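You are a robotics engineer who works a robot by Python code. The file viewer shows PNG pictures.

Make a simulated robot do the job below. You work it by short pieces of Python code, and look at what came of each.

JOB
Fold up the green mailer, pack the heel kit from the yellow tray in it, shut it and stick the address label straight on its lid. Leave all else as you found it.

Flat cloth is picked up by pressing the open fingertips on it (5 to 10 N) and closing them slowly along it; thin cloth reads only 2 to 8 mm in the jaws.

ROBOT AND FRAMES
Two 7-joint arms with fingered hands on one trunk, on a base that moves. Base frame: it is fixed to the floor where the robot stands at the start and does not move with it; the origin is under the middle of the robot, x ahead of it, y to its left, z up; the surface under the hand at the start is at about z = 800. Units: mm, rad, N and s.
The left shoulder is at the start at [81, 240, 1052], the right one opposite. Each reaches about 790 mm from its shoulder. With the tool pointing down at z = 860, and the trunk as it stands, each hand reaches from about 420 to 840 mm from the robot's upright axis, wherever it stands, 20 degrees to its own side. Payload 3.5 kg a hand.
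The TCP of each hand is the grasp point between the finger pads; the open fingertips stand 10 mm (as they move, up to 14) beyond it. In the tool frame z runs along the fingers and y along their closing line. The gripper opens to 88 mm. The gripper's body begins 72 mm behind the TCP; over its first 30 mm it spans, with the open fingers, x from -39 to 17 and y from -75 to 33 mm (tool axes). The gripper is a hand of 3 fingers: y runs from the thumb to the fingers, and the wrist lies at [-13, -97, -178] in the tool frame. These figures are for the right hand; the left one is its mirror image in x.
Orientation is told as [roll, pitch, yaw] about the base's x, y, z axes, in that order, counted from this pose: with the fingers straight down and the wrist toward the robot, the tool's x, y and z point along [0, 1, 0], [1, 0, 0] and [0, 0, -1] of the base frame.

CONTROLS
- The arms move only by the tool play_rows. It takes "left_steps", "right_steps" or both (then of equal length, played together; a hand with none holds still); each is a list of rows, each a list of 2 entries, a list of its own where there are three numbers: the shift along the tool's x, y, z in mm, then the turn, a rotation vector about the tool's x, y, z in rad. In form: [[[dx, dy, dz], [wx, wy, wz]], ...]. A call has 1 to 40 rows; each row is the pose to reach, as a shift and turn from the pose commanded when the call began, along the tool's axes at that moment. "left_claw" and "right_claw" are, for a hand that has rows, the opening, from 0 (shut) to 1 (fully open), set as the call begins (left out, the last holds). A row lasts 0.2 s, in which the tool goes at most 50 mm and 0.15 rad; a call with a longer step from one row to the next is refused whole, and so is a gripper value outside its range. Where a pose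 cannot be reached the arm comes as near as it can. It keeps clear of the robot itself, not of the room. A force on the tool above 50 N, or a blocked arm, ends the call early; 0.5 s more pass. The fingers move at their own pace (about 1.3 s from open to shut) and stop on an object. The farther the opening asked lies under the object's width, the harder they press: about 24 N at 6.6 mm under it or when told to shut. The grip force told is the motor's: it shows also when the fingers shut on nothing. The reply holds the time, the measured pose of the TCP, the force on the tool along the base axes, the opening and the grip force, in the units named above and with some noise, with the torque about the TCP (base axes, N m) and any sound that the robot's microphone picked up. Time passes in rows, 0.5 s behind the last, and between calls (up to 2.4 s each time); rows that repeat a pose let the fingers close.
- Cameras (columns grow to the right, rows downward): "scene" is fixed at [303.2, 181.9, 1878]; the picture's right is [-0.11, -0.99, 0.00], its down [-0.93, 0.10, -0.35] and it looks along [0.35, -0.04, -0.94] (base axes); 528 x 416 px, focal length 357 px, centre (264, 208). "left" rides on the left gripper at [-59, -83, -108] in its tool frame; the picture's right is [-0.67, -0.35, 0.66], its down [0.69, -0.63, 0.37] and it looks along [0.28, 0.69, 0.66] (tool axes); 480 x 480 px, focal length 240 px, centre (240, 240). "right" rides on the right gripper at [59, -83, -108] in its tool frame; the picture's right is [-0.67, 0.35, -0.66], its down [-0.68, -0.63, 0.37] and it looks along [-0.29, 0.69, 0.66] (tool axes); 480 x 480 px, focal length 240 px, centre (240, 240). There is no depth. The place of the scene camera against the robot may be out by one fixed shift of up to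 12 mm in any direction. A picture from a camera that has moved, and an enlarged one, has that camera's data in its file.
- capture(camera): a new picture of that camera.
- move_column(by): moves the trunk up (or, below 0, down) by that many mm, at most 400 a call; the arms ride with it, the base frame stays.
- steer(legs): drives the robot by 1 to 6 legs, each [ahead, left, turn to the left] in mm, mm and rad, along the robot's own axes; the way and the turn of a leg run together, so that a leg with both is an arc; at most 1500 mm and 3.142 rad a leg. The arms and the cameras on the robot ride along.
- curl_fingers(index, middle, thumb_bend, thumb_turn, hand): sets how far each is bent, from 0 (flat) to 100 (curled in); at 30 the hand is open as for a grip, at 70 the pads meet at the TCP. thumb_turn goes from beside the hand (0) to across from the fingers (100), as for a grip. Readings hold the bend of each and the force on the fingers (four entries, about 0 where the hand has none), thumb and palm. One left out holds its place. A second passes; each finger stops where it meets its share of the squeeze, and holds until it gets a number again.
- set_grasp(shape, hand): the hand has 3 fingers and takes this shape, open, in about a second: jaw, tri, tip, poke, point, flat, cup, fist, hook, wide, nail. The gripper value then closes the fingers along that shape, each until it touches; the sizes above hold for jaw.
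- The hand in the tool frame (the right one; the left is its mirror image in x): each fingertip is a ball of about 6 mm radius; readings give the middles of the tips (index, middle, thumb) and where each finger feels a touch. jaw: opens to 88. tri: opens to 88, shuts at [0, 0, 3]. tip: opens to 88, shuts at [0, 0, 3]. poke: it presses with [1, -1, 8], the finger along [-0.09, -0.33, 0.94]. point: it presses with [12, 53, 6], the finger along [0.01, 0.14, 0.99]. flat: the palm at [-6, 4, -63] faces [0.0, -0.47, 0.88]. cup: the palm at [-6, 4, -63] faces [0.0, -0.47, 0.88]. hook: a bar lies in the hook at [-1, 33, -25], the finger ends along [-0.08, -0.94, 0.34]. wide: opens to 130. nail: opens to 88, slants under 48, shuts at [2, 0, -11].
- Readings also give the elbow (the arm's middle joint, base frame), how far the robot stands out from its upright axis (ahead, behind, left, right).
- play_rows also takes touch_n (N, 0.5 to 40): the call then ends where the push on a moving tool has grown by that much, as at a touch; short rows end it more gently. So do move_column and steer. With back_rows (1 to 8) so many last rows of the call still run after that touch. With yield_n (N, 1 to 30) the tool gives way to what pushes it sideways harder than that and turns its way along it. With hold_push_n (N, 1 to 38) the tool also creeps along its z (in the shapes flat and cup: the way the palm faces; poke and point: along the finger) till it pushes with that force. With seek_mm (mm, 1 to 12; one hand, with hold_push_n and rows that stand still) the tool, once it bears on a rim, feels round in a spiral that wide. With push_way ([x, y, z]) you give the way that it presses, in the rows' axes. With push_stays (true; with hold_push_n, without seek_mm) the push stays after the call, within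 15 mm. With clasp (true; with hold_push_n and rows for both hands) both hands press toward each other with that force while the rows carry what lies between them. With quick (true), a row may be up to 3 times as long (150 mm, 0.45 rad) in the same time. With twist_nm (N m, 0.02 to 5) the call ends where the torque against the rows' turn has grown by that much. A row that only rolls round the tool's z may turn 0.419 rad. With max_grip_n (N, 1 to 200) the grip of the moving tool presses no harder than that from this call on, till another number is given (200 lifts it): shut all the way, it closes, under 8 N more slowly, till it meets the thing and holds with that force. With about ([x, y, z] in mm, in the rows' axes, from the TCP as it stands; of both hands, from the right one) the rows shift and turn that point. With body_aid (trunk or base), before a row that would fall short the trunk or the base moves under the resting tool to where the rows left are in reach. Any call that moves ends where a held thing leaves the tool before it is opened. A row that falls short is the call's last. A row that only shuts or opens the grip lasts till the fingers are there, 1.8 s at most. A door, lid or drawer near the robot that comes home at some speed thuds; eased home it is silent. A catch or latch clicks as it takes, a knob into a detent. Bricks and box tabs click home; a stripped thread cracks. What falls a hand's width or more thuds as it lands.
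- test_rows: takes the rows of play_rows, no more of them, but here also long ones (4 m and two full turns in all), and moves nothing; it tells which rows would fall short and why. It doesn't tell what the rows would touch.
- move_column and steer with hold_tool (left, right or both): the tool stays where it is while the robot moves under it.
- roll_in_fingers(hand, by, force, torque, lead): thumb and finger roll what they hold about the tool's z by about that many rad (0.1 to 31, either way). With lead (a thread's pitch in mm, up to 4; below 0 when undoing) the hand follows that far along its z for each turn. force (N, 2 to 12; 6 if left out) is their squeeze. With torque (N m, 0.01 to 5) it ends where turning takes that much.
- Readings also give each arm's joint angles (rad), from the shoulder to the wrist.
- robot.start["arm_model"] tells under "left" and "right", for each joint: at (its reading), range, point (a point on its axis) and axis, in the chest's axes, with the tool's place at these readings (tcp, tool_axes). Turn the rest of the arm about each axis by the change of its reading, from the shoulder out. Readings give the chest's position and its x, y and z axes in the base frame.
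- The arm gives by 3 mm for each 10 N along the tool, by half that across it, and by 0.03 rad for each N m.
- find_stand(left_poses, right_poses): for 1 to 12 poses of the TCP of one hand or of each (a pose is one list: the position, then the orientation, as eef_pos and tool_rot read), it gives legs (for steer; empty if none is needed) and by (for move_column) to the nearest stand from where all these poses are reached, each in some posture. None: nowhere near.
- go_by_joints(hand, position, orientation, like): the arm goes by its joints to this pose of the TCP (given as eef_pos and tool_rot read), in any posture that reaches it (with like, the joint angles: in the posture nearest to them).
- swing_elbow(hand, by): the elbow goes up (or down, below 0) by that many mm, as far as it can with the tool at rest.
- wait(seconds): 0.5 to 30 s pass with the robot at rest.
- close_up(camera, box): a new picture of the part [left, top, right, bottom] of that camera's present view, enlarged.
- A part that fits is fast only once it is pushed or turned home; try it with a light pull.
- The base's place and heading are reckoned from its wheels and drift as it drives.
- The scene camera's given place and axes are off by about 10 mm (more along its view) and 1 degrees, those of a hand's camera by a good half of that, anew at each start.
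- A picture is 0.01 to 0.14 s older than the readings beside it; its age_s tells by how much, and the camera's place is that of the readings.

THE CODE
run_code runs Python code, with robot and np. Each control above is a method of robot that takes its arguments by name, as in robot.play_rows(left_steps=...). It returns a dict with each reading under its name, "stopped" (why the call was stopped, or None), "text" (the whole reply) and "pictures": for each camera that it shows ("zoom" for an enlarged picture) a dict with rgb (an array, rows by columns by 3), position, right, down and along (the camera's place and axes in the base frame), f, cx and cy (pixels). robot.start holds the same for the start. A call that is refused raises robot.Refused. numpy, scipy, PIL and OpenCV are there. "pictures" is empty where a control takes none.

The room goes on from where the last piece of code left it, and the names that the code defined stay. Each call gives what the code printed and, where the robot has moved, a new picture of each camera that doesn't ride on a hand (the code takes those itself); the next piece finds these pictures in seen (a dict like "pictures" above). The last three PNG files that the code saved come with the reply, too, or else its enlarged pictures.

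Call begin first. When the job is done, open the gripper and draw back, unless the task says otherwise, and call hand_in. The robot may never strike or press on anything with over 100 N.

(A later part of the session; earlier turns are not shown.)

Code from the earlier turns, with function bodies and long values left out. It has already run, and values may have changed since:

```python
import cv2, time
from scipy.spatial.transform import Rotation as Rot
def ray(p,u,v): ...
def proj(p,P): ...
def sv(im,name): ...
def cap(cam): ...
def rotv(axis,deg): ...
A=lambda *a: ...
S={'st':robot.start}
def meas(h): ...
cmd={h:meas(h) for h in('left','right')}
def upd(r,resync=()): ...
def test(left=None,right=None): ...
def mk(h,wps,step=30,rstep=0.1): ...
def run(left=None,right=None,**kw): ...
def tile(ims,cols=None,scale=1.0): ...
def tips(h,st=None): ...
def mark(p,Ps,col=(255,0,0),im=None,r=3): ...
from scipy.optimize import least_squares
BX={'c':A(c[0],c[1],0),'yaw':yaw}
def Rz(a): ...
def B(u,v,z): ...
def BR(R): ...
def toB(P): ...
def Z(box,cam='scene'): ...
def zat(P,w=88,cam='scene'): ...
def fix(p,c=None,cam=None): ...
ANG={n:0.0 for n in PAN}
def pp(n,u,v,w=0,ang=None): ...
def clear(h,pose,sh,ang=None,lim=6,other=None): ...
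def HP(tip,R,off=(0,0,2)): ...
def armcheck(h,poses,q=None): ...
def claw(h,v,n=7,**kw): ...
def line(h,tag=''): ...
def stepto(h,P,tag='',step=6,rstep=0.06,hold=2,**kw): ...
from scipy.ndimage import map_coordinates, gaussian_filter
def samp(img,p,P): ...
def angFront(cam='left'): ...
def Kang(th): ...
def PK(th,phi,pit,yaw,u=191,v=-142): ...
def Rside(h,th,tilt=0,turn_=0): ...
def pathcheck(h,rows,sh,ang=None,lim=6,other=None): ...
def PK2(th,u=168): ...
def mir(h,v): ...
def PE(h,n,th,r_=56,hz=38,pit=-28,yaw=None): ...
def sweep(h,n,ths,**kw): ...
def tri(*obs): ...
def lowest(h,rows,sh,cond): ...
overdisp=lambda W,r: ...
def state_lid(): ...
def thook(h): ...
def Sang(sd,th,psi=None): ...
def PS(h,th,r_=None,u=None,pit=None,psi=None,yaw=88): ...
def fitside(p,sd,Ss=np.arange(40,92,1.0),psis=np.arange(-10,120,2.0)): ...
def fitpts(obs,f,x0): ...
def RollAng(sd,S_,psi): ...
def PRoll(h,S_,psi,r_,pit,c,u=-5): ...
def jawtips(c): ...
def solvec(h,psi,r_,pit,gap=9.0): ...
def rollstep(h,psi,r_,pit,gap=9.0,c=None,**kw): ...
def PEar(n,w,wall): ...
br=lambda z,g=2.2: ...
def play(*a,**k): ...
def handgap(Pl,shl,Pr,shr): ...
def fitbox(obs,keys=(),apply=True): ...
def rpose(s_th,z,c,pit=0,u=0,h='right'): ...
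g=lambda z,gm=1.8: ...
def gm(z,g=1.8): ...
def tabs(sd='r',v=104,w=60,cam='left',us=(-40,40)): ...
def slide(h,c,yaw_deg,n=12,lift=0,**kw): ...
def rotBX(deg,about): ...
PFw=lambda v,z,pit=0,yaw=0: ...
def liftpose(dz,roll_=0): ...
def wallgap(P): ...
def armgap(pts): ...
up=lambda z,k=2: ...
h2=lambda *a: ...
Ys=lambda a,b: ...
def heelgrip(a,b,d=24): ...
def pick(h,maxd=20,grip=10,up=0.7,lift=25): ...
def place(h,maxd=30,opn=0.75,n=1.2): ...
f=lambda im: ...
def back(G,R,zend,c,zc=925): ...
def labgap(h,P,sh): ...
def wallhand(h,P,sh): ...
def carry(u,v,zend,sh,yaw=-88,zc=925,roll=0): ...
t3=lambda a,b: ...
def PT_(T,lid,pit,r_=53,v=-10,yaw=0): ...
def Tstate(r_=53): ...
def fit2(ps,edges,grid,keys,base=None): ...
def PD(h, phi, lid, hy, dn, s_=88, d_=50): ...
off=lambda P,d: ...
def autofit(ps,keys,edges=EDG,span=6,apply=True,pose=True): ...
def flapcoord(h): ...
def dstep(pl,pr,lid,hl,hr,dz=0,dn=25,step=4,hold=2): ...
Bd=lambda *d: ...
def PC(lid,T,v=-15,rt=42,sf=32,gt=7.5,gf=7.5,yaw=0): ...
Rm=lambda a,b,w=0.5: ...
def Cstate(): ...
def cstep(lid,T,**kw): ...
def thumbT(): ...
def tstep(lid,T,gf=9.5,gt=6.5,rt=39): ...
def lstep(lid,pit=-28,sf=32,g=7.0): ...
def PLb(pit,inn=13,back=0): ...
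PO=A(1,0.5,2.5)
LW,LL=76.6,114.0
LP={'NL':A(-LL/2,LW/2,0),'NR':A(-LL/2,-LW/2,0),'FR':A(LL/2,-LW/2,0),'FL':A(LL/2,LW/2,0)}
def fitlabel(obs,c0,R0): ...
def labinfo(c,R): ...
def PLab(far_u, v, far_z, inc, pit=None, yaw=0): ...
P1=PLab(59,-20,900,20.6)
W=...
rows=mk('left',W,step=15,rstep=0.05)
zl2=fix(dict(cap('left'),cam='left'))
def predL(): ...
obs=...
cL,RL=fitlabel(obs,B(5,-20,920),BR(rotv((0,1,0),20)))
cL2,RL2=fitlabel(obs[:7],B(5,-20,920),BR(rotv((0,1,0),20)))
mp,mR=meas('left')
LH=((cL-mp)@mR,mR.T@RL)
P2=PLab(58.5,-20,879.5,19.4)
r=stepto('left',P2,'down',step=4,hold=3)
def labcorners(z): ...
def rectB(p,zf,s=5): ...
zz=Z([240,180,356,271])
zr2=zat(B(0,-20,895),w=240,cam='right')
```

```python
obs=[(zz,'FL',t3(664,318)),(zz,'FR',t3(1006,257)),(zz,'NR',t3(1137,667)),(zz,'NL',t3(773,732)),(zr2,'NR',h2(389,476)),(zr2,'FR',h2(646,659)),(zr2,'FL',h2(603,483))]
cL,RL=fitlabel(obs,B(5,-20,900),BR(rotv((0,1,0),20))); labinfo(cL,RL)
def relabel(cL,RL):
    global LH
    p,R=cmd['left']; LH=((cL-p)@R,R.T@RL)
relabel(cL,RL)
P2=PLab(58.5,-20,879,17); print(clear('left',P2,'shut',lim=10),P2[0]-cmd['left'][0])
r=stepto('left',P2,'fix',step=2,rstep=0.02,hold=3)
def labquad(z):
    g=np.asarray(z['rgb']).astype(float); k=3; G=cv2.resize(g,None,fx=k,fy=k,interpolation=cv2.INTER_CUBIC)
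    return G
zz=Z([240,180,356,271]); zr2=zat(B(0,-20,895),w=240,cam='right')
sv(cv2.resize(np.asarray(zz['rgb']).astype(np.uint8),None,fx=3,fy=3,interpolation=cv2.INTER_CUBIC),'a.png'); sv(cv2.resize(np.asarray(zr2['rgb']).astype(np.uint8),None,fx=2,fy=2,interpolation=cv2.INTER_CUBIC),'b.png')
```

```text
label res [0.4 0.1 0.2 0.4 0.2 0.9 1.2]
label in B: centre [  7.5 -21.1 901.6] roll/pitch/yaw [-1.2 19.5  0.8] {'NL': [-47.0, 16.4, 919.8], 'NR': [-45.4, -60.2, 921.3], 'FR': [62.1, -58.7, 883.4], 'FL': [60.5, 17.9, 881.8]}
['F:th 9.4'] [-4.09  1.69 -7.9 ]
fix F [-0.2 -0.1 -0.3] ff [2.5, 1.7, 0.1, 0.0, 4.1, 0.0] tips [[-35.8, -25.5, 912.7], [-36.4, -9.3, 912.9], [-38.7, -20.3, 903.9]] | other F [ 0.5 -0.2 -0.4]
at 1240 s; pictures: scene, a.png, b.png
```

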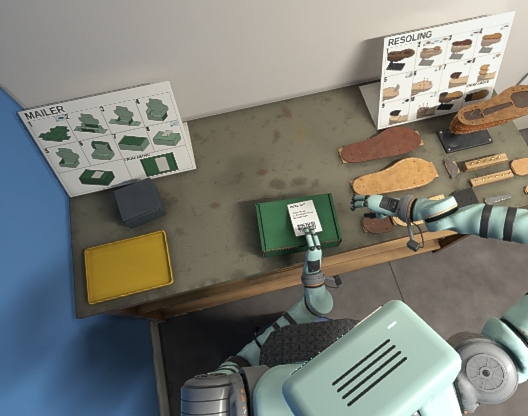

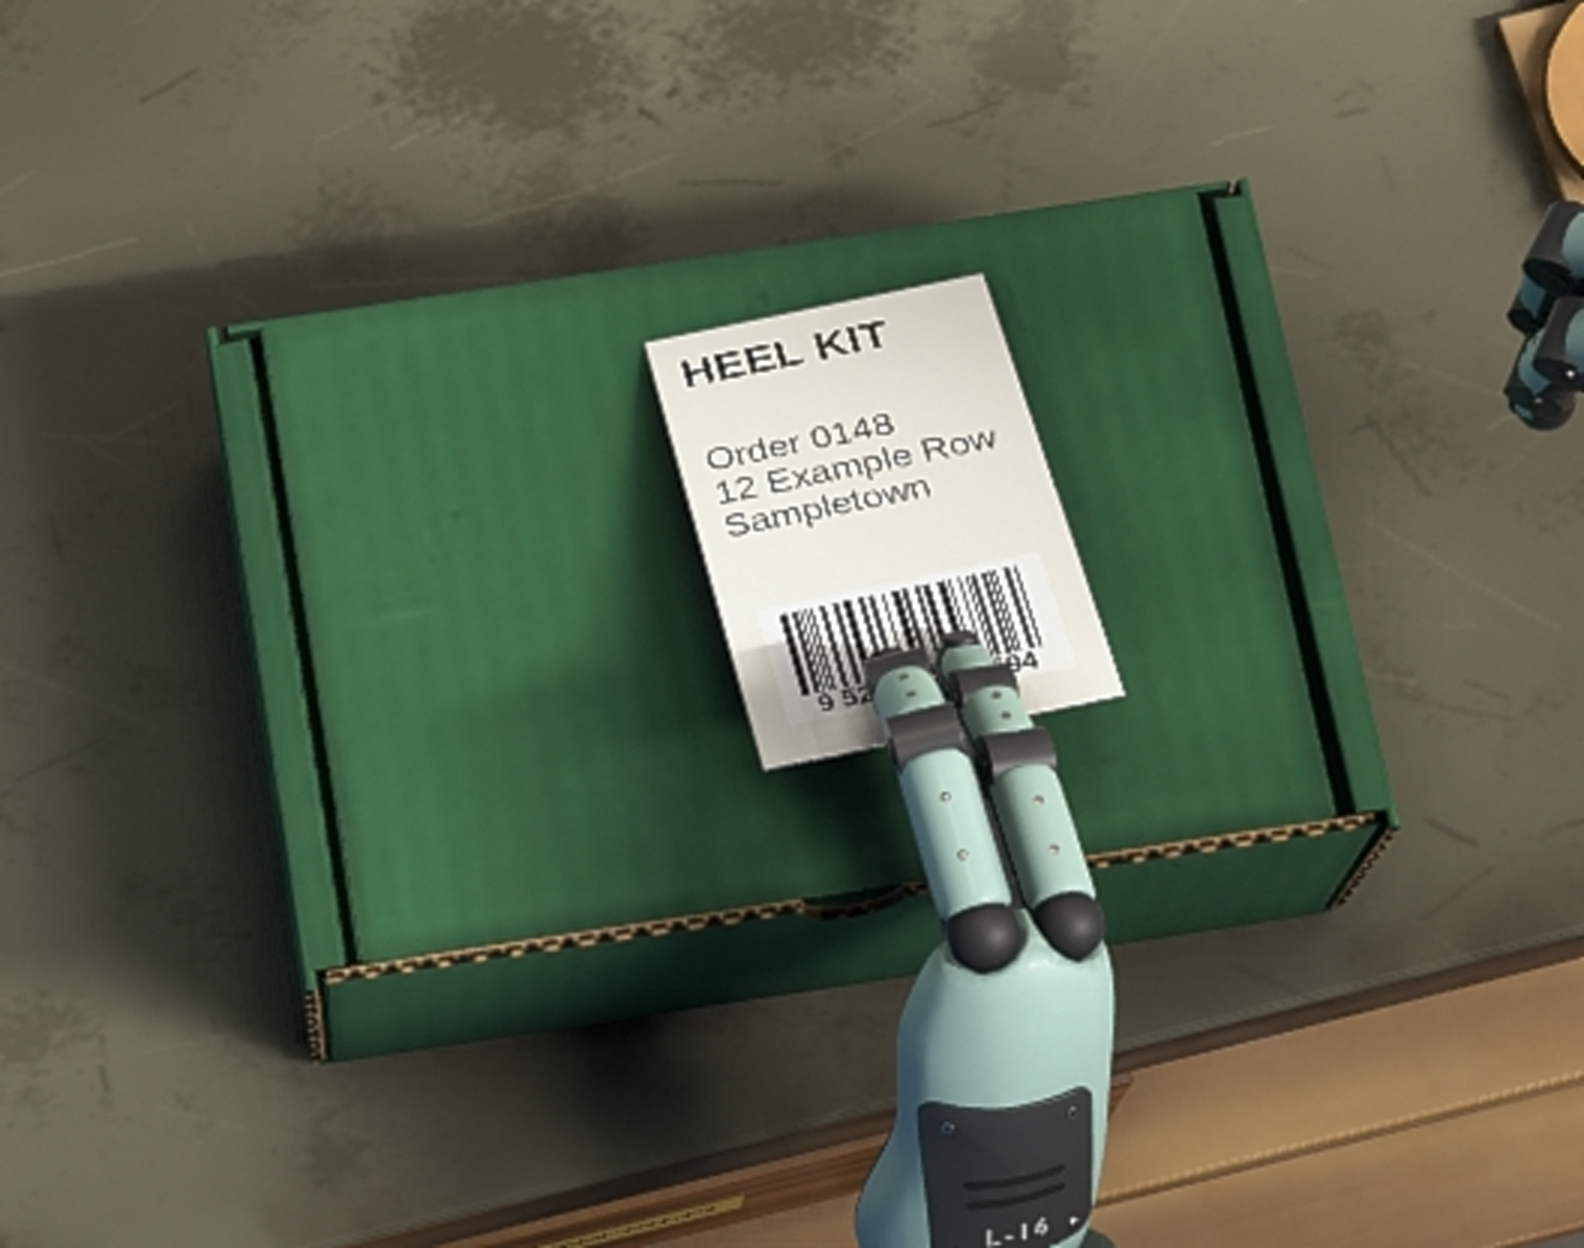

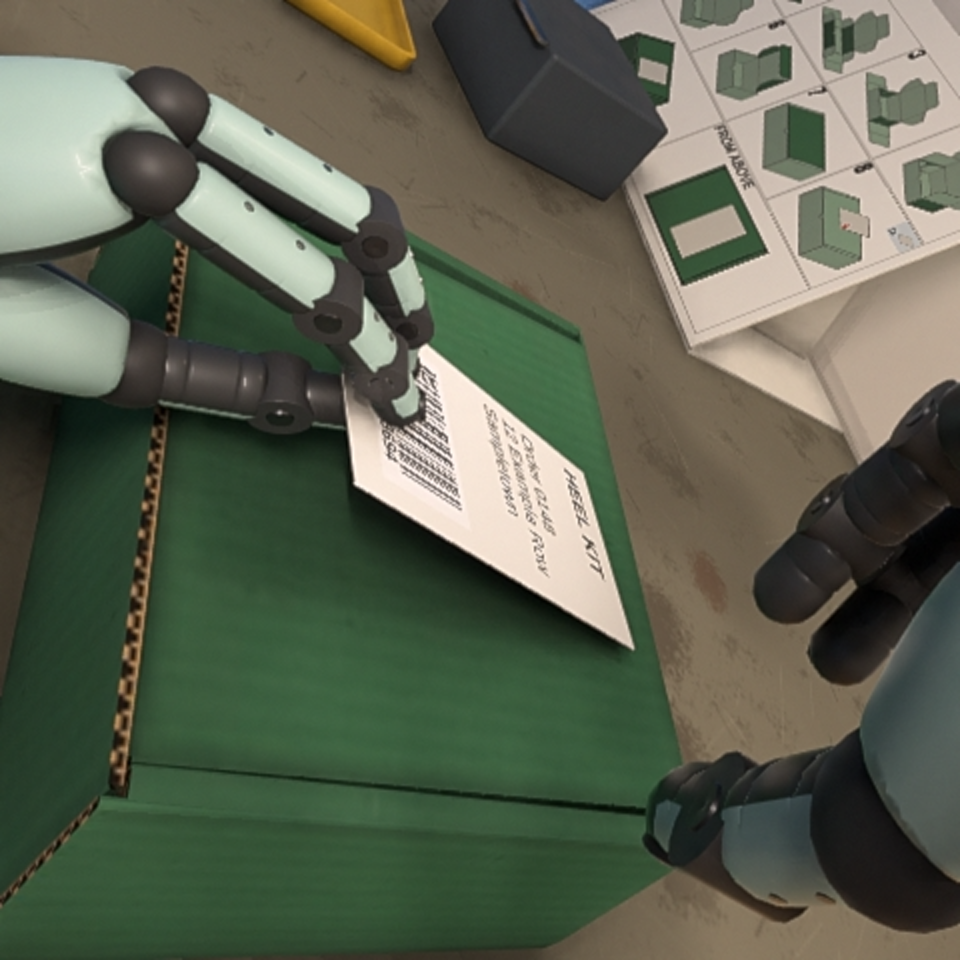

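```python
obs=[(zz,'FL',t3(644,342)),(zz,'FR',t3(984,273)),(zz,'NR',t3(1126,696)),(zz,'NL',t3(764,771)),(zr2,'NR',h2(354,484)),(zr2,'FR',h2(634,649)),(zr2,'FL',h2(583,472))]
cL,RL=fitlabel(obs,B(5,-20,900),BR(rotv((0,1,0),20))); labinfo(cL,RL)
m=meas('left'); print('pose err',np.round(m[0]-cmd['left'][0],1),np.round(np.degrees(Rot.from_matrix(m[1]@cmd['left'][1].T).as_rotvec()),2),S['st']['left_fingertips'],S['st']['left_joint angles'])
zl3=fix(dict(cap('left'),cam='left'))
a=np.asarray(zl2['rgb']).astype(np.uint8); b=np.asarray(zl3['rgb']).astype(np.uint8)
crop=lambda im:cv2.resize(im[200:370,190:390],None,fx=4,fy=4,interpolation=cv2.INTER_CUBIC)
sv(tile([crop(gm(zl2,1.5)),crop(gm(zl3,1.5))]),'b.png')
```

```text
label res [0.2 0.1 0.2 0.1 0.3 0.4 0.2]
label in B: centre [  3.6 -17.5 896.2] roll/pitch/yaw [-1.8 16.8  2.4] {'NL': [-52.8, 18.4, 911.5], 'NR': [-48.9, -58.0, 913.8], 'FR': [60.1, -53.5, 880.9], 'FL': [56.2, 23.0, 878.6]}
pose err [ 4.3 -1.2  1.9] [0.04 0.04 0.29] [[-5.7, 4.9, 2.6], [10.5, 4.9, 2.2], [-0.5, -4.3, 1.4]] [0.155, 0.019, -0.937, 1.592, -1.696, -1.281, 2.159]
at 1240 s; pictures: b.png
```

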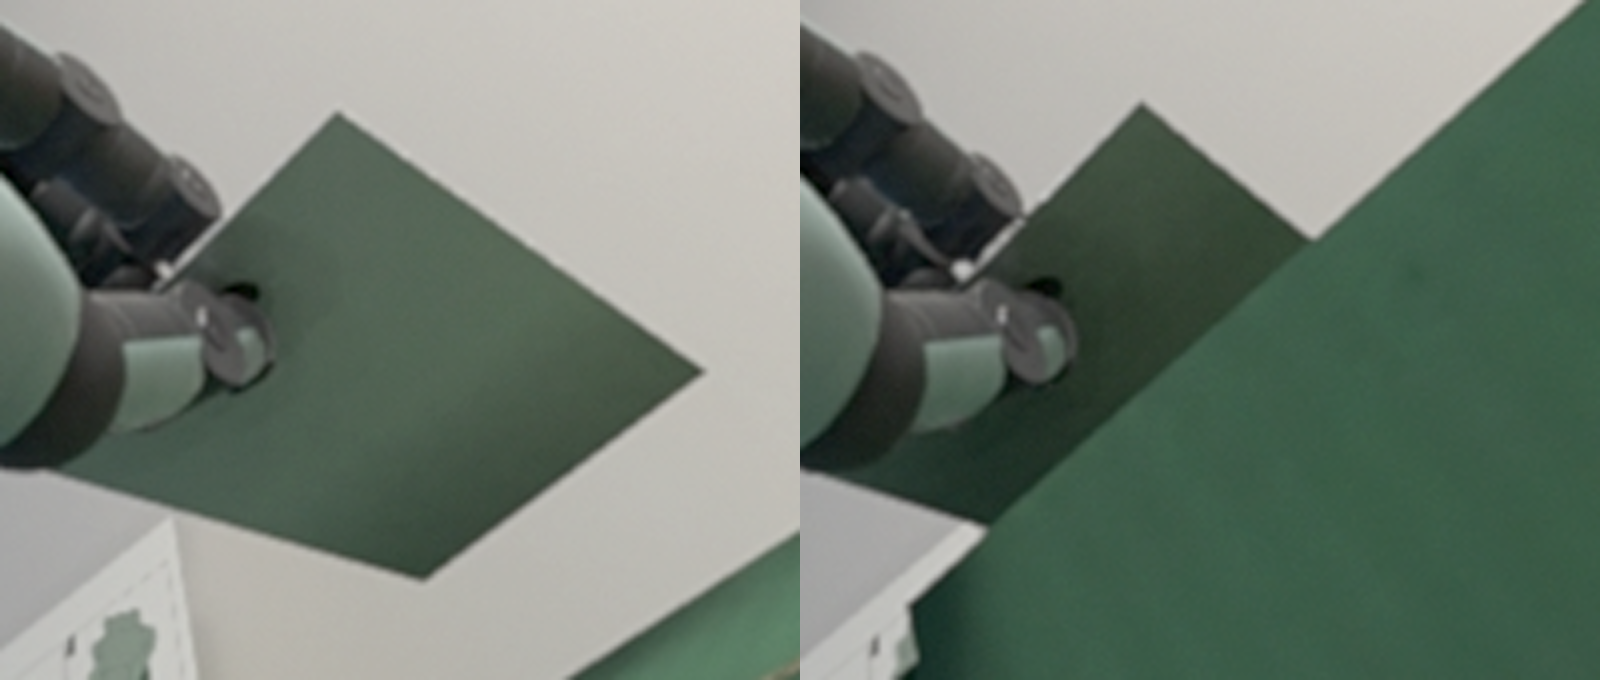

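```python
relabel(cL,RL)
P3=PLab(58.5,-20,877.5,16.8,yaw=-0.3); P4=(P3[0]+A(0,0,-3),P3[1])
rows=mk('left',[P3,P4],step=2,rstep=0.025); r=run(left=rows+[rows[-1]]*2,quiet=True); line('left'); print(r['left_fingertips'],r.get('heard'))
def labshow():
    global zz,zr2
    zz=Z([266,188,338,245]); zr2=zat(B(0,-20,885),w=200,cam='right')
    sv(tile([cv2.resize(np.asarray(zz['rgb']).astype(np.uint8),None,fx=2,fy=2,interpolation=cv2.INTER_CUBIC),cv2.resize(np.asarray(zr2['rgb']).astype(np.uint8),None,fx=2,fy=2,interpolation=cv2.INTER_CUBIC)]),'a.png')
labshow()
```

```text
F [-0.2 -0.1 -0. ] ff [2.8, 1.5, 0.0, 0.0, 4.1, 0.1] tips [[-37.4, -23.9, 906.2], [-36.2, -9.3, 908.3], [-39.2, -18.8, 897.7]] | other F [ 0.1 -0.2 -0.5] 
[[-5.3, 4.6, 1.9], [9.4, 6.3, 2.2], [-0.5, -4.3, 1.4]] None
at 1242 s; pictures: scene
```

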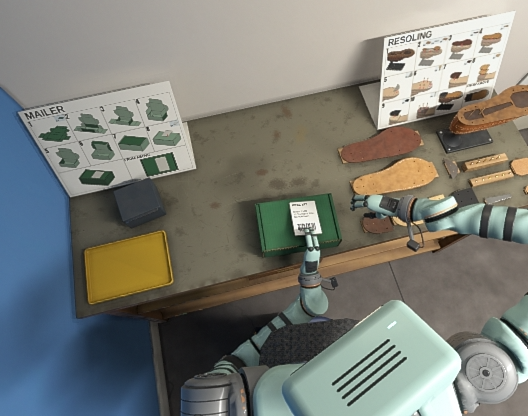

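```python
def labfit(z,c0=None,R0=None,flat=False):
    # refine the label's outline on the white/green edge in one scene picture; far edge on the lid (or all flat on it)
    g=np.asarray(z['rgb']).astype(float); w=gaussian_filter(g[...,0],0.7); k=z['f']/np.linalg.norm(B(0,0,880)-z['position'])
    zl=lambda u:876.9-0.042*(74.2-u)
    def pose(x):
        inc=-2.4 if flat else x[3]
        R=BR(Rz(np.radians(x[2]))@rotv((0,1,0),inc)); return B(x[0],x[1],zl(x[0]))-R@A(LL/2,0,0),R
    x=np.array(S.get('lx',[58.5,-20,0,15.]),float)
    E=[('FL','FR',0.05,0.95),('FR','NR',0.05,0.95),('NL','FL',0.05,0.95),('NR','NL',0.03,0.2),('NR','NL',0.8,0.97)]
    for it in range(3):
        c,R=pose(x); pts=[]
        for a,b,t0,t1 in E:
            d=LP[b]-LP[a]; n=np.cross(A(0,0,1),d); n/=np.linalg.norm(n)
            if n@(LP[a]+LP[b])<0: n=-n
            for t in np.linspace(t0,t1,int(20*(t1-t0))+3):
                s=np.arange(-6,6.01,0.1); Q=c+(LP[a]+d*t+s[:,None]*n)@R.T; uv=proj(z,Q)-0.5
                v=map_coordinates(w,[uv[:,1],uv[:,0]],order=1); dv=gaussian_filter(np.gradient(v),3); i=dv.argmin()
                if dv[i]<-1.5: pts.append((a,n,uv[i]+0.5))
        def res(x):
            c,R=pose(x); o=[]
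            for a,n,uv in pts:
                o_,d=ray(z,*uv); tt=((c-o_)@R[:,2])/(d@R[:,2]); q=(o_+tt*d-c)@R; o.append((q-LP[a])@n)
            return np.array(o)
        s=least_squares(res,x+1e-3,loss='soft_l1',f_scale=0.4); x=s.x
    S['lx']=x; print('label far edge u %.1f v %.1f yaw %.2f inc %.1f  n %d rms %.2f'%(*x,len(pts),np.sqrt(np.mean(s.fun**2)))); return pose(x)
def labshow():
    global zz,zr2
    zz=Z([262,186,342,249]); zr2=zat(B(0,-20,885),w=200,cam='right')
    sv(cv2.resize(np.asarray(zz['rgb']).astype(np.uint8),None,fx=2,fy=2,interpolation=cv2.INTER_CUBIC),'e.png'); sv(cv2.resize(np.asarray(zr2['rgb']).astype(np.uint8),None,fx=1.6,fy=1.6,interpolation=cv2.INTER_CUBIC),'f.png')
labshow(); cL,RL=labfit(zz); labinfo(cL,RL)
```

```text
label far edge u 60.3 v -23.9 yaw -3.08 inc 13.9  n 75 rms 0.61
label in B: centre [  5.  -20.9 890. ] roll/pitch/yaw [-0.  13.9 -3.1] {'NL': [-48.2, 20.3, 903.7], 'NR': [-52.3, -56.2, 903.7], 'FR': [58.2, -62.1, 876.3], 'FL': [62.3, 14.4, 876.3]}
at 1242 s; pictures: e.png, f.png
```

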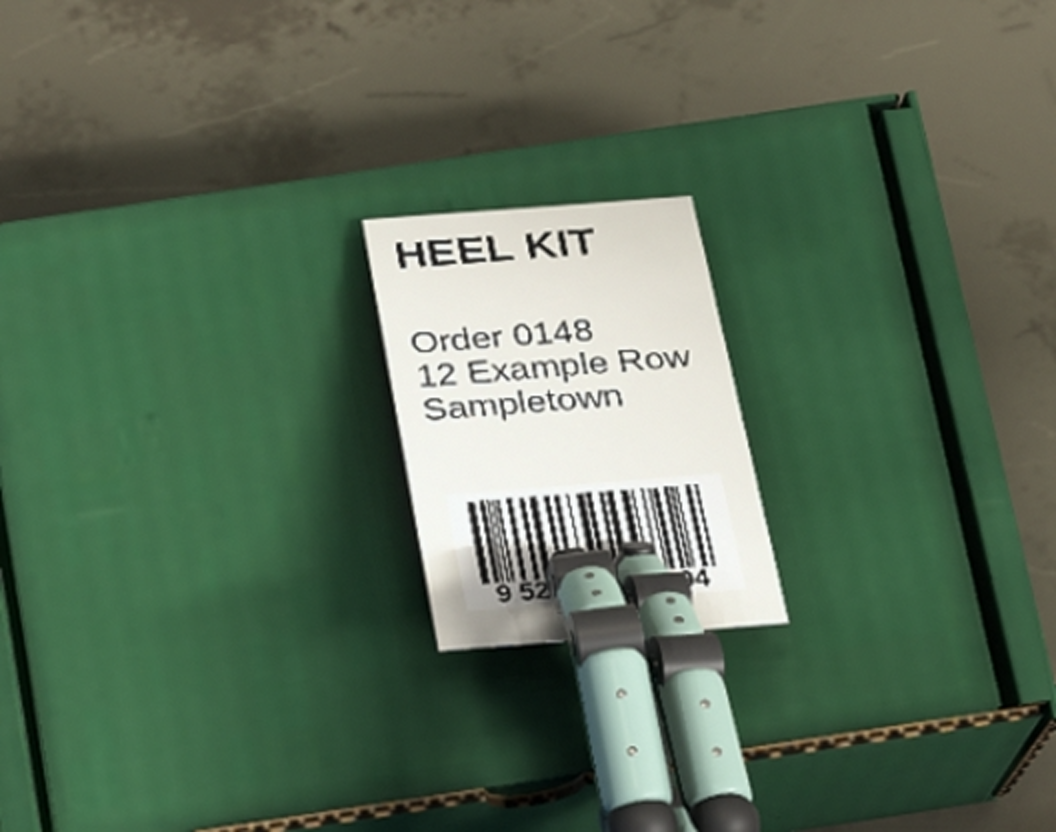

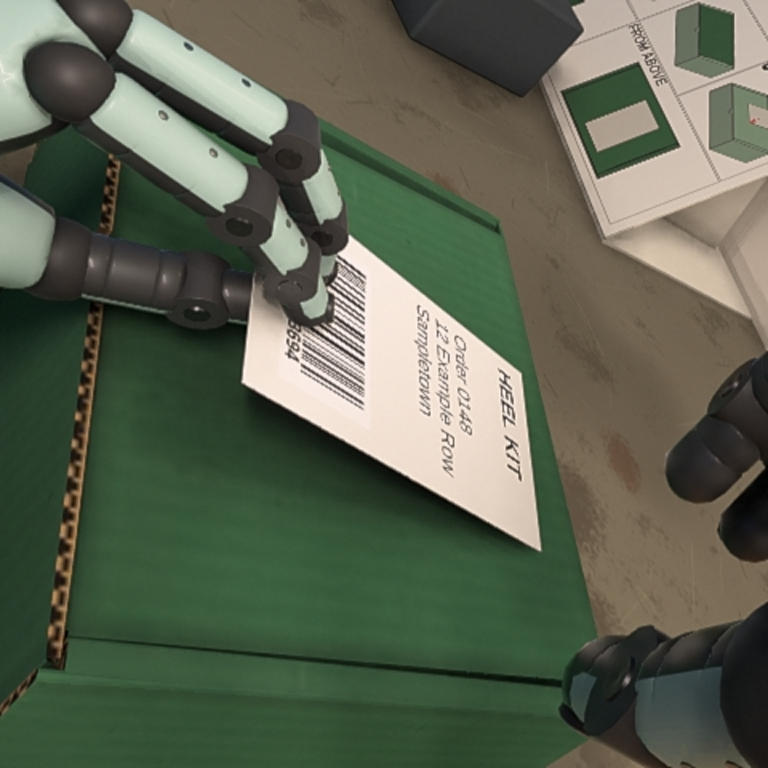

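```python
def lturn(deg,d=(0,0,0),hold=2):
    p,R=cmd['left']; c=p+R@PO; M=Rz(np.radians(deg)); P=(c+M@(p-c)+Bd(*d),M@R)
    r=stepto('left',P,'lturn',step=2,rstep=0.02,hold=hold); print('   ',r['left_fingertips'],r.get('heard')); return r
lturn(3.0,(-1,-1,0))
labshow(); cL,RL=labfit(zz)
for i in range(3):
    r=upd(robot.wait(seconds=1.0)); print(r['left_fingertips'],r['left_finger forces']); labfit(Z([262,186,342,249]))
labshow()
```

```text
lturn F [-0.3  0.2 -0. ] ff [2.6, 1.4, 0.0, 0.1, 4.0, 0.0] tips [[-39.2, -25.7, 905.7], [-38.7, -11.0, 907.8], [-41.3, -20.7, 897.2]] | other F [-0.3 -0.3 -0.1] 
    [[-5.3, 4.6, 1.9], [9.4, 6.3, 2.2], [-0.5, -4.3, 1.4]] None
label far edge u 59.1 v -20.8 yaw -0.49 inc 13.7  n 75 rms 0.64
[[-6.8, 5.4, 1.7], [9.4, 6.3, 2.2], [-0.5, -4.3, 1.4]] [2.7, 1.3, 0.1, 0.0, 3.9, 0.0]
label far edge u 58.8 v -20.5 yaw -0.14 inc 13.9  n 75 rms 0.54
[[-6.8, 5.4, 1.7], [9.4, 6.3, 2.2], [-0.5, -4.3, 1.4]] [2.6, 1.3, 0.0, 0.0, 4.1, 0.0]
label far edge u 58.7 v -20.4 yaw -0.06 inc 13.9  n 75 rms 0.52
[[-6.8, 5.4, 1.7], [9.4, 6.3, 2.2], [-0.5, -4.3, 1.4]] [2.8, 1.4, 0.0, 0.1, 4.0, 0.1]
label far edge u 58.7 v -20.4 yaw -0.04 inc 13.9  n 75 rms 0.51
at 1246 s; pictures: scene, e.png, f.png
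```

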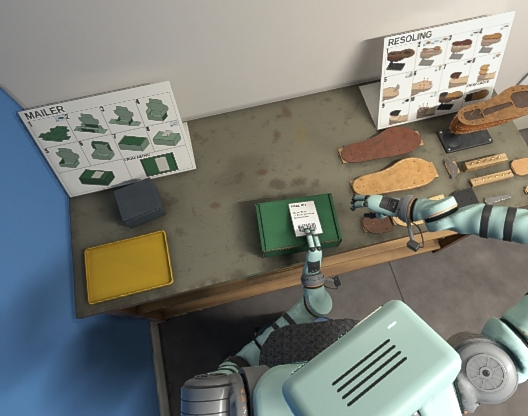

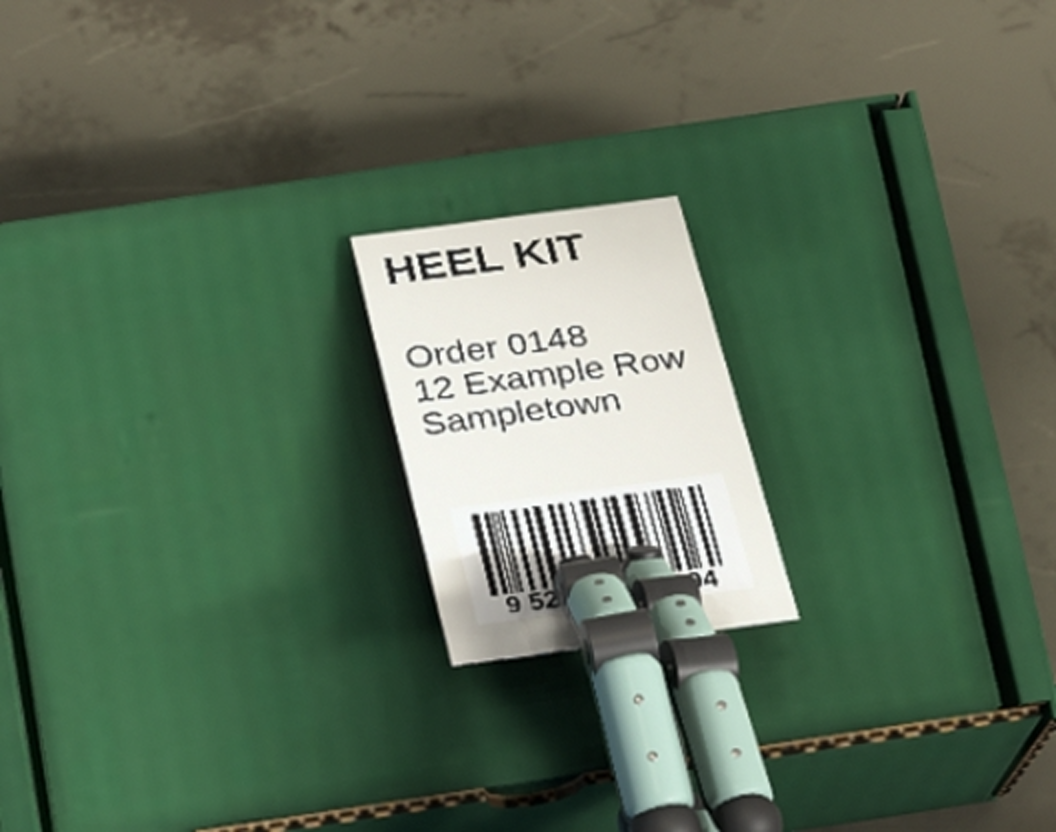

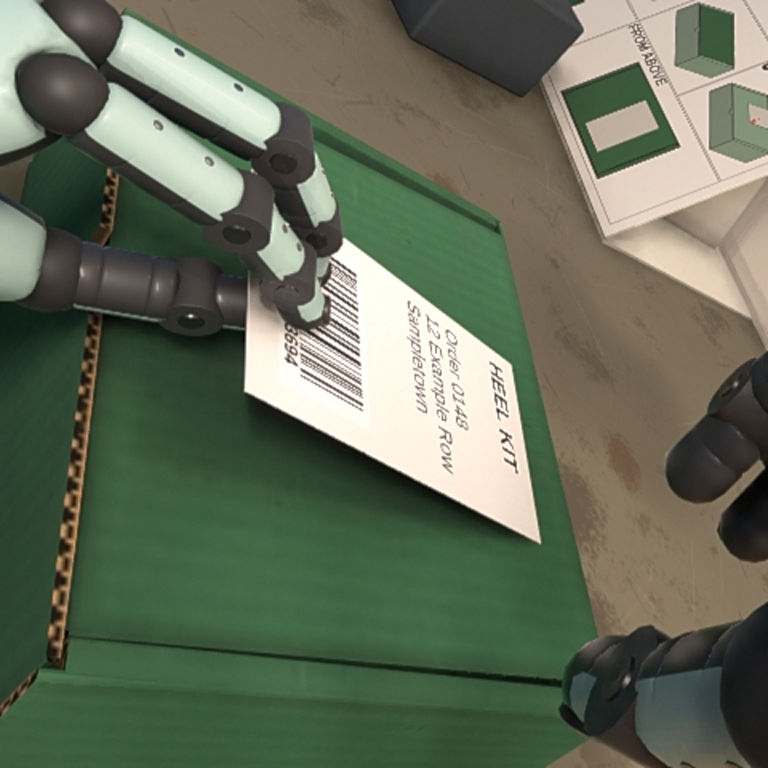

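```python
import inspect
print(cmd)
print(S['st'].keys())
labshow()
labfit(zz)
```

```text
{'left': (array([574.3 ,  29.8 , 901.33]), array([[-0.05,  0.18,  0.98],
       [ 1.  , -0.02,  0.05],
       [ 0.03,  0.98, -0.18]])), 'right': (array([ 591.8, -101.8,  992.4]), array([[-0.83,  0.52,  0.19],
       [ 0.55,  0.78,  0.28],
       [ 0.  ,  0.34, -0.94]]))}
dict_keys(['stopped', 'text', 'clock', 'left_eef_pos', 'left_tool_rot', 'left_force', 'left_mean force', 'left_ft_torque', 'left_opening', 'left_grip_force', 'left_shape', 'left_bend', 'left_finger forces', 'left_fingertips', 'left_touch', 'left_joint angles', 'left_elbow', 'right_eef_pos', 'right_tool_rot', 'right_force', 'right_mean force', 'right_ft_torque', 'right_opening', 'right_grip_force', 'right_shape', 'right_bend', 'right_finger forces', 'right_fingertips', 'right_joint angles', 'right_elbow', 'trunk travel left (down, up)', 'robot x, y, heading', 'stands out', 'chest position', 'chest axes', 'pictures'])
label far edge u 58.7 v -20.4 yaw -0.05 inc 13.9  n 75 rms 0.51
at 1246 s; pictures: e.png, f.png
```

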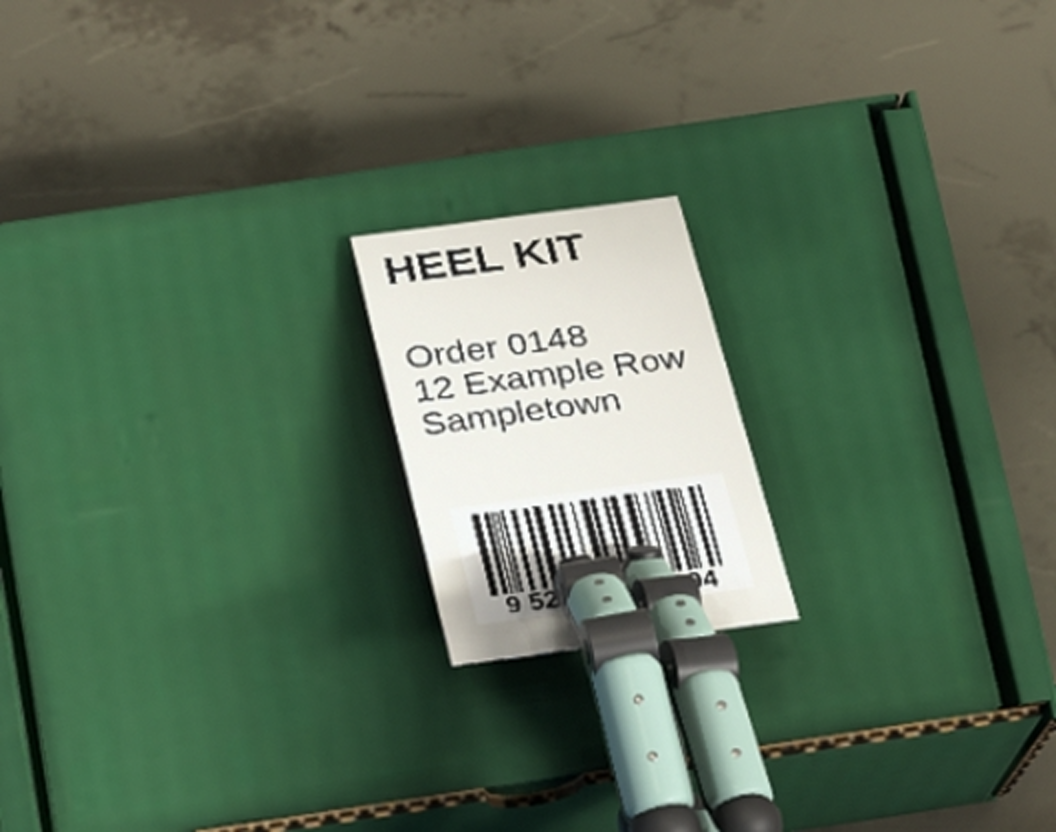

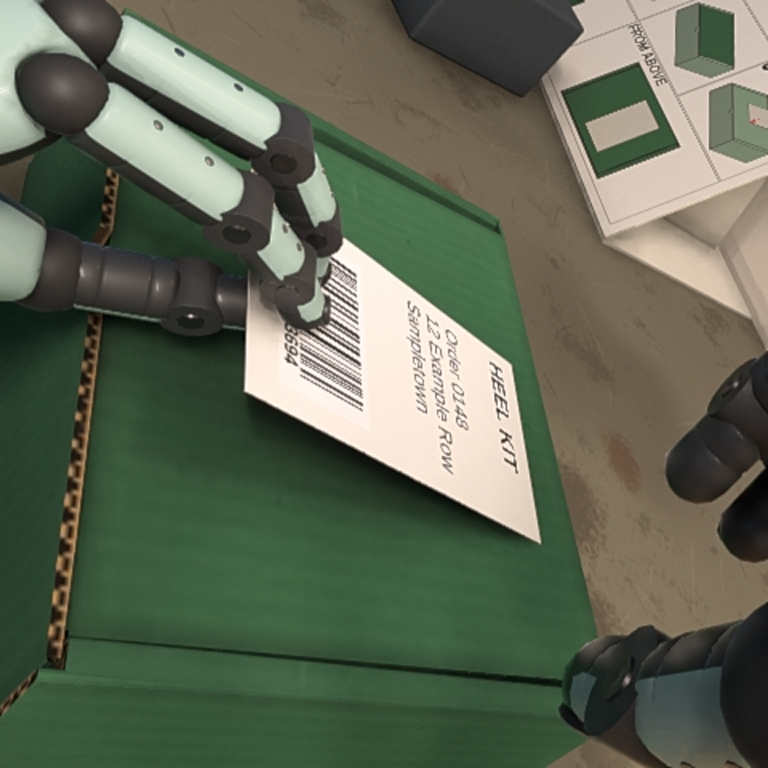

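```python
print(PO, LL, LP)
print(np.round(toB(tips('left')),1))
```

```text
[1.  0.5 2.5] 114.0 {'NL': array([-57. ,  38.3,   0. ]), 'NR': array([-57. , -38.3,   0. ]), 'FR': array([ 57. , -38.3,   0. ]), 'FL': array([57. , 38.3,  0. ])}
[[-39.2 -27.2 906.5]
 [-38.7 -11.  907.8]
 [-41.3 -20.6 897.2]]
at 1246 s; pictures: none, as the robot has not moved
```

```python
r=claw('right',0.45)
T=np.array(r['right_fingertips']); md,th=T[1],T[2]
zl=lambda u:876.9-0.042*(74.2-u)
def Rpin(tilt):
    # tool-frame axes: e = thumb->middle ; n = pressing direction
    e=(md-th)/np.linalg.norm(md-th); n=A(0,0,1)-e*e[2]; n/=np.linalg.norm(n); Mt=np.c_[np.cross(e,n),e,n]
    ew=A(0,1,0); nw=A(-np.sin(np.radians(tilt)),0,-np.cos(np.radians(tilt))); Mw=np.c_[np.cross(ew,nw),ew,nw]
    return BR(Mw@Mt.T)
RP=Rpin(10); offP=(md+th)/2
def Ppin(u,v,z): return HP(B(u,v,z),RP,offP)
zc=zl(58.7)+(58.7-50)*np.tan(np.radians(13.9))+6.2
print(zc, np.round(toB(Ppin(51,-20,zc)[0]+T@RP.T),1))
rows=mk('right',[Ppin(51,-20,zc+70),Ppin(51,-20,zc+20),Ppin(51,-20,zc)])
print(test(right=rows)['text'])
print([handgap(cmd['left'],0.0,P,0.45) for P in rows])
armcheck('right',rows[::3]+[rows[-1]])
```

```text
right claw 0.45 [[4.5, 26.4, 2.7], [-8.8, 25.5, 4.8], [-0.2, -26.4, 3.7]] [52.0, 52.0, 53.0, 100.0] 37.3 0.1
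884.6020323314943 [[ 38.3   5.  888.9]
 [ 51.    6.3 884.6]
 [ 51.  -46.3 884.6]]
every row is in reach
right fingertips at the last pose, as now bent (base frame): [[655.0, 56.0, 888.0], [668.0, 59.0, 885.0], [670.0, 6.0, 885.0]]
[(np.float64(110.3), np.str_('ix'), np.str_('ix_tip')), (np.float64(101.8), np.str_('ix'), np.str_('ix_tip')), (np.float64(94.6), np.str_('ix'), np.str_('ix_tip')), (np.float64(87.7), np.str_('md'), np.str_('ix_tip')), (np.float64(82.5), np.str_('md'), np.str_('ix_tip')), (np.float64(79.3), np.str_('md'), np.str_('ix_tip')), (np.float64(78.3), np.str_('md'), np.str_('ix_tip')), (np.float64(80.1), np.str_('md'), np.str_('ix_tip')), (np.float64(84.6), np.str_('md'), np.str_('ix_tip')), (np.float64(75.5), np.str_('md'), np.str_('ix_tip')), (np.float64(70.1), np.str_('md_tip'), np.str_('ix_tip')), (np.float64(70.1), np.str_('md_tip'), np.str_('ix'))]
  q [ 2.03  1.3  -2.25  2.12  0.89  0.1   0.73] e 0.0 0.00 el [ 399. -394. 1305.] wr [ 563. -179. 1096.]
  q [ 2.21  0.86 -2.52  1.81  0.63  0.56  0.9 ] e 0.2 0.00 el [ 456. -282. 1345.] wr [ 622. -131. 1095.]
  q [ 2.15  0.58 -2.52  1.43  0.28  0.94  1.04] e 0.2 0.00 el [ 488. -204. 1318.] wr [ 679.  -73. 1091.]
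  q [ 2.01  0.36 -2.52  1.06  0.1   1.24  1.03] e 0.1 0.00 el [ 507. -154. 1261.] wr [ 714.  -29. 1061.]
  q [ 1.9   0.32 -2.51  0.99  0.1   1.21  1.  ] e 0.0 0.00 el [ 513. -151. 1226.] wr [ 714.  -29. 1016.]
at 1249 s; pictures: scene
```

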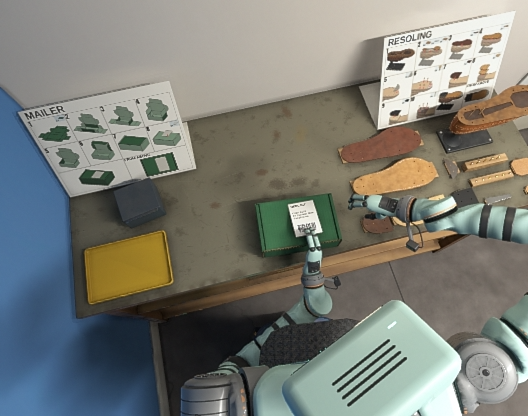

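```python
RP=Rpin(12)
rows=mk('right',[Ppin(51,-20,zc+70),Ppin(51,-20,zc+30)],step=20,rstep=0.08)+[]
r=run(right=rows+[rows[-1]]*2,quiet=True); line('right','above')
r=stepto('right',Ppin(51,-20,zc+10),'near',step=4)
line('left')
labshow(); 
zl2=zat(B(30,-20,885),w=220,cam='left'); sv(cv2.resize(np.asarray(zl2['rgb']).astype(np.uint8),None,fx=1.6,fy=1.6,interpolation=cv2.INTER_CUBIC),'g.png')
```

```text
above F [-0.2 -0.3 -0.2] ff [0.0, 0.0, 0.0, 0.0, 0.0, 0.0] tips [[38.2, 4.6, 917.6], [50.7, 5.9, 912.9], [50.9, -46.7, 913.2]] | other F [ 0.2 -0.2 -0.2] 
near F [ 0.2 -0.4 -0.2] ff [0.0, 0.0, 0.0, 0.0, 0.0, 0.1] tips [[36.7, 3.6, 900.2], [49.2, 5.0, 895.4], [49.4, -47.7, 895.0]] | other F [ 0.1  0.1 -0.2] 
 F [ 0.1  0.1 -0.2] ff [2.9, 1.5, 0.0, 0.1, 4.5, 0.0] tips [[-38.1, -24.4, 906.0], [-38.2, -10.2, 906.8], [-40.4, -18.8, 897.3]] | other F [ 0.3 -0.4 -0.2]
at 1254 s; pictures: scene, e.png, f.png, g.png
```

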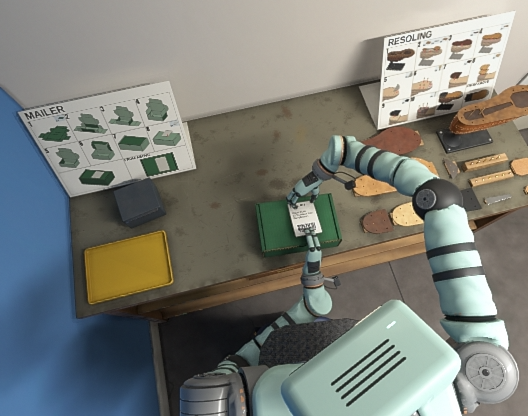

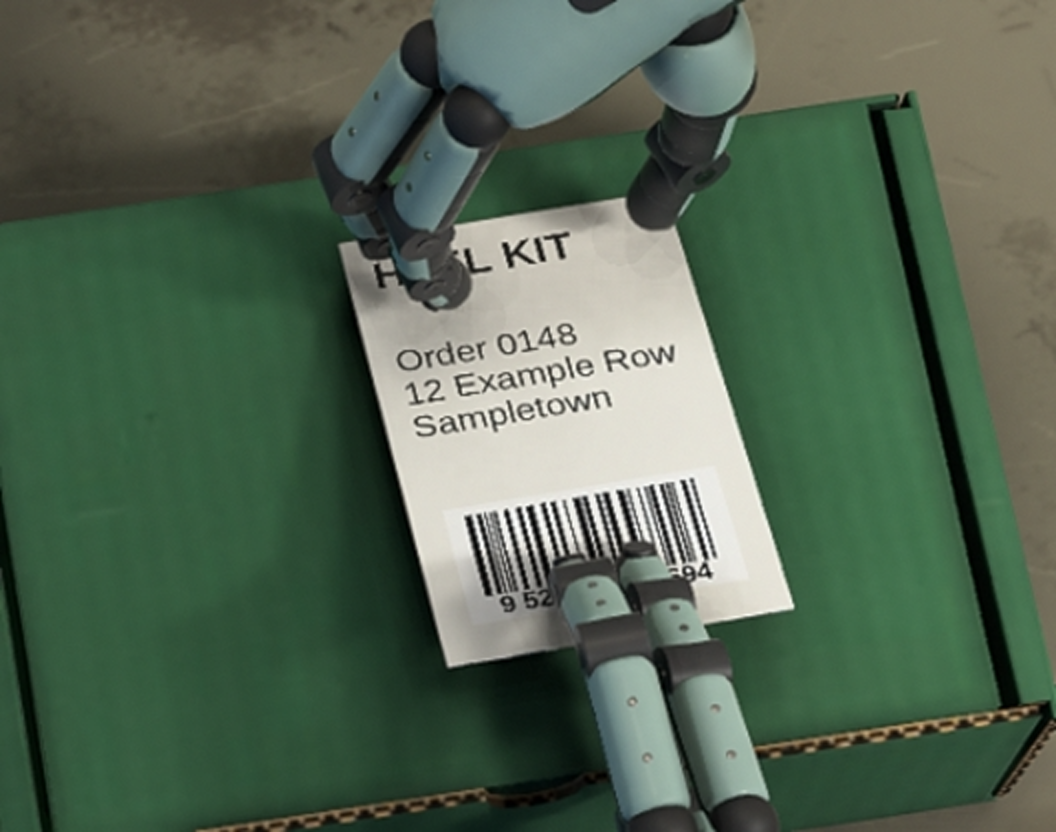

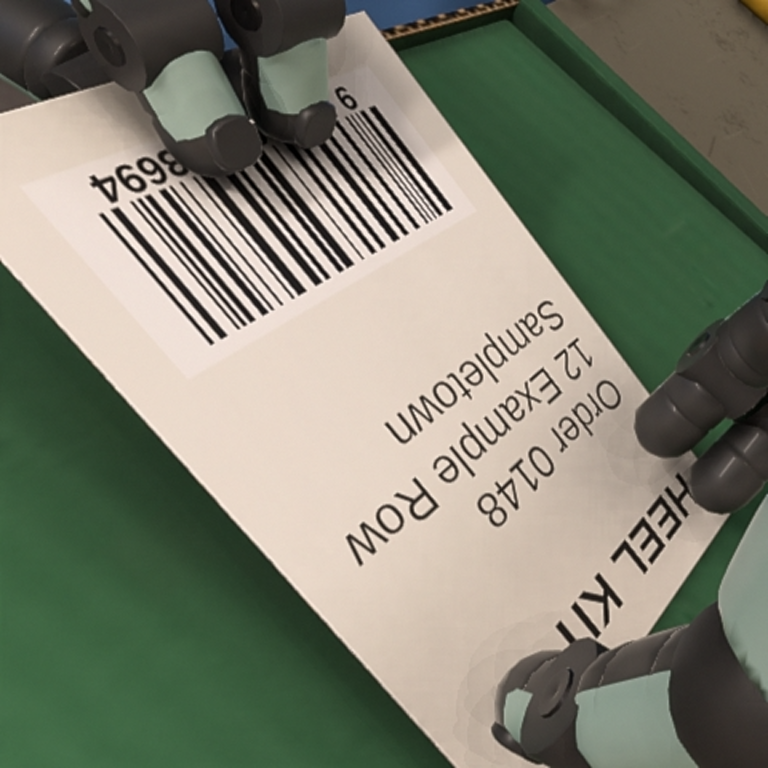

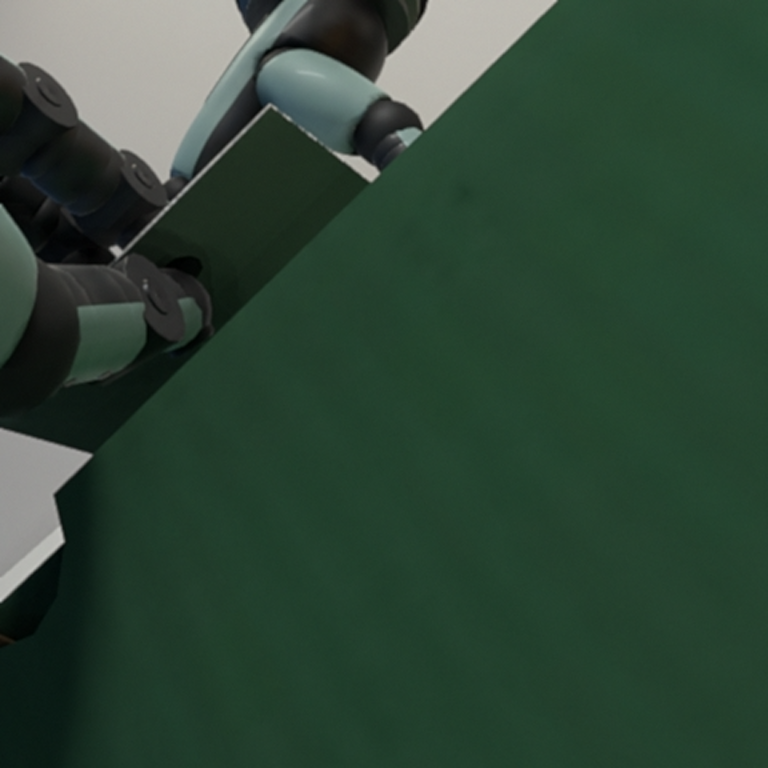

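```python
cL,RL=labfit(zz); labinfo(cL,RL)
def laboverlay(z,c,R,name='e.png',s=2):
    im=cv2.resize(np.asarray(z['rgb']).astype(np.uint8),None,fx=s,fy=s,interpolation=cv2.INTER_CUBIC)
    P=np.array([c+R@LP[k] for k in ['NL','NR','FR','FL']]); uv=proj(z,P)*s
    cv2.polylines(im,[np.round((uv-0.5)*16).astype(np.int32)],True,(255,0,0),1,cv2.LINE_AA,4)
    for h in ('left','right'):
        for t in tips(h):
            q=proj(z,t)*s; cv2.circle(im,(int(q[0]),int(q[1])),3,(255,255,0),-1)
    sv(im,name)
laboverlay(zz,cL,RL)
```

```text
label far edge u 58.8 v -17.0 yaw 1.56 inc 14.8  n 72 rms 1.27
label in B: centre [  3.7 -18.5 890.8] roll/pitch/yaw [ 0.  14.8  1.6] {'NL': [-52.4, 18.3, 905.3], 'NR': [-50.3, -58.3, 905.3], 'FR': [59.9, -55.3, 876.3], 'FL': [57.8, 21.3, 876.3]}
at 1254 s; pictures: e.png
```

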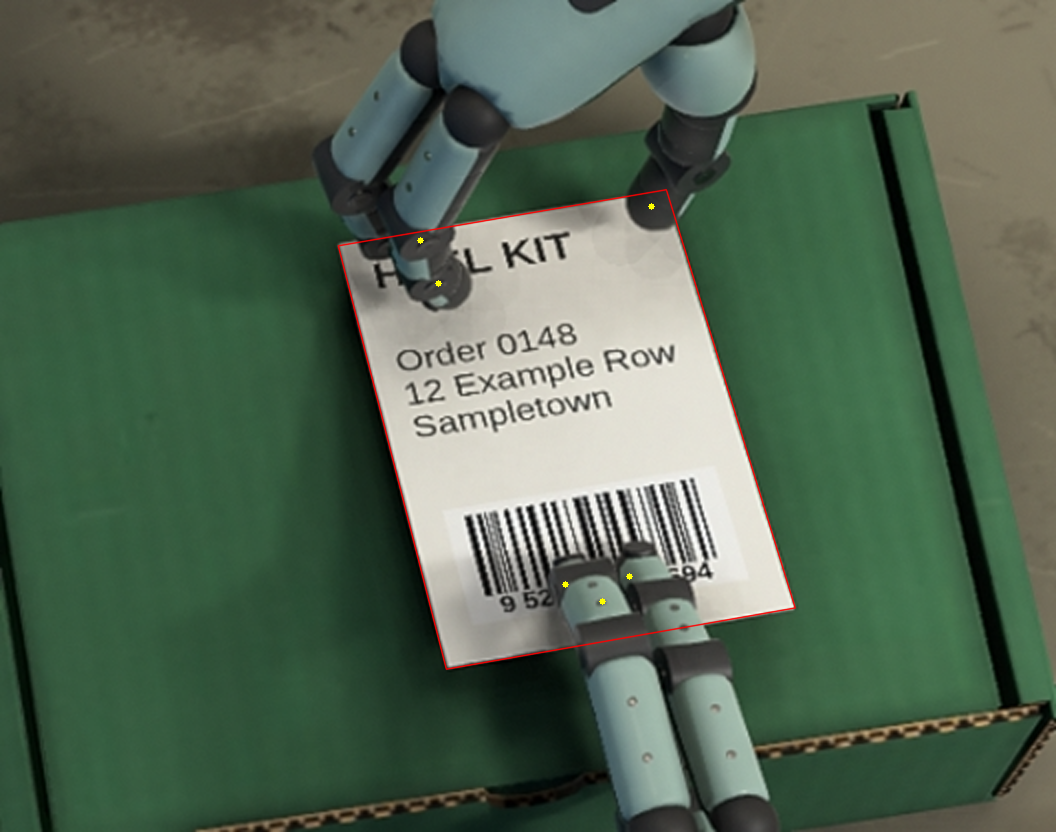

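```python
src=inspect.getsource(labfit).replace("def labfit(z,c0=None,R0=None,flat=False):","def labfit2(z,flat=False,E=None):").replace("    E=[('FL','FR',0.05,0.95),('FR','NR',0.05,0.95),('NL','FL',0.05,0.95),('NR','NL',0.03,0.2),('NR','NL',0.8,0.97)]","    E=E or [('FL','FR',0.47,0.78),('FR','NR',0.14,0.95),('NL','FL',0.05,0.86),('NR','NL',0.03,0.2),('NR','NL',0.7,0.97)]")
exec(src)
cL,RL=labfit2(zz)
lturn(-S['lx'][2])
labshow(); cL,RL=labfit2(zz); laboverlay(zz,cL,RL)
```

```text
label far edge u 59.0 v -17.1 yaw 1.48 inc 14.7  n 61 rms 0.20
lturn F [0.1 0.  0. ] ff [2.9, 1.7, 0.0, 0.0, 4.4, 0.0] tips [[-38.4, -24.5, 905.5], [-38.1, -10.3, 906.3], [-40.6, -18.9, 896.8]] | other F [ 0.  -0.3 -0.3] 
    [[-4.8, 4.6, 2.9], [9.4, 5.0, 2.9], [0.5, -4.5, 2.2]] None
label far edge u 59.0 v -19.9 yaw -0.16 inc 14.4  n 61 rms 0.19
at 1255 s; pictures: scene, f.png, e.png
```

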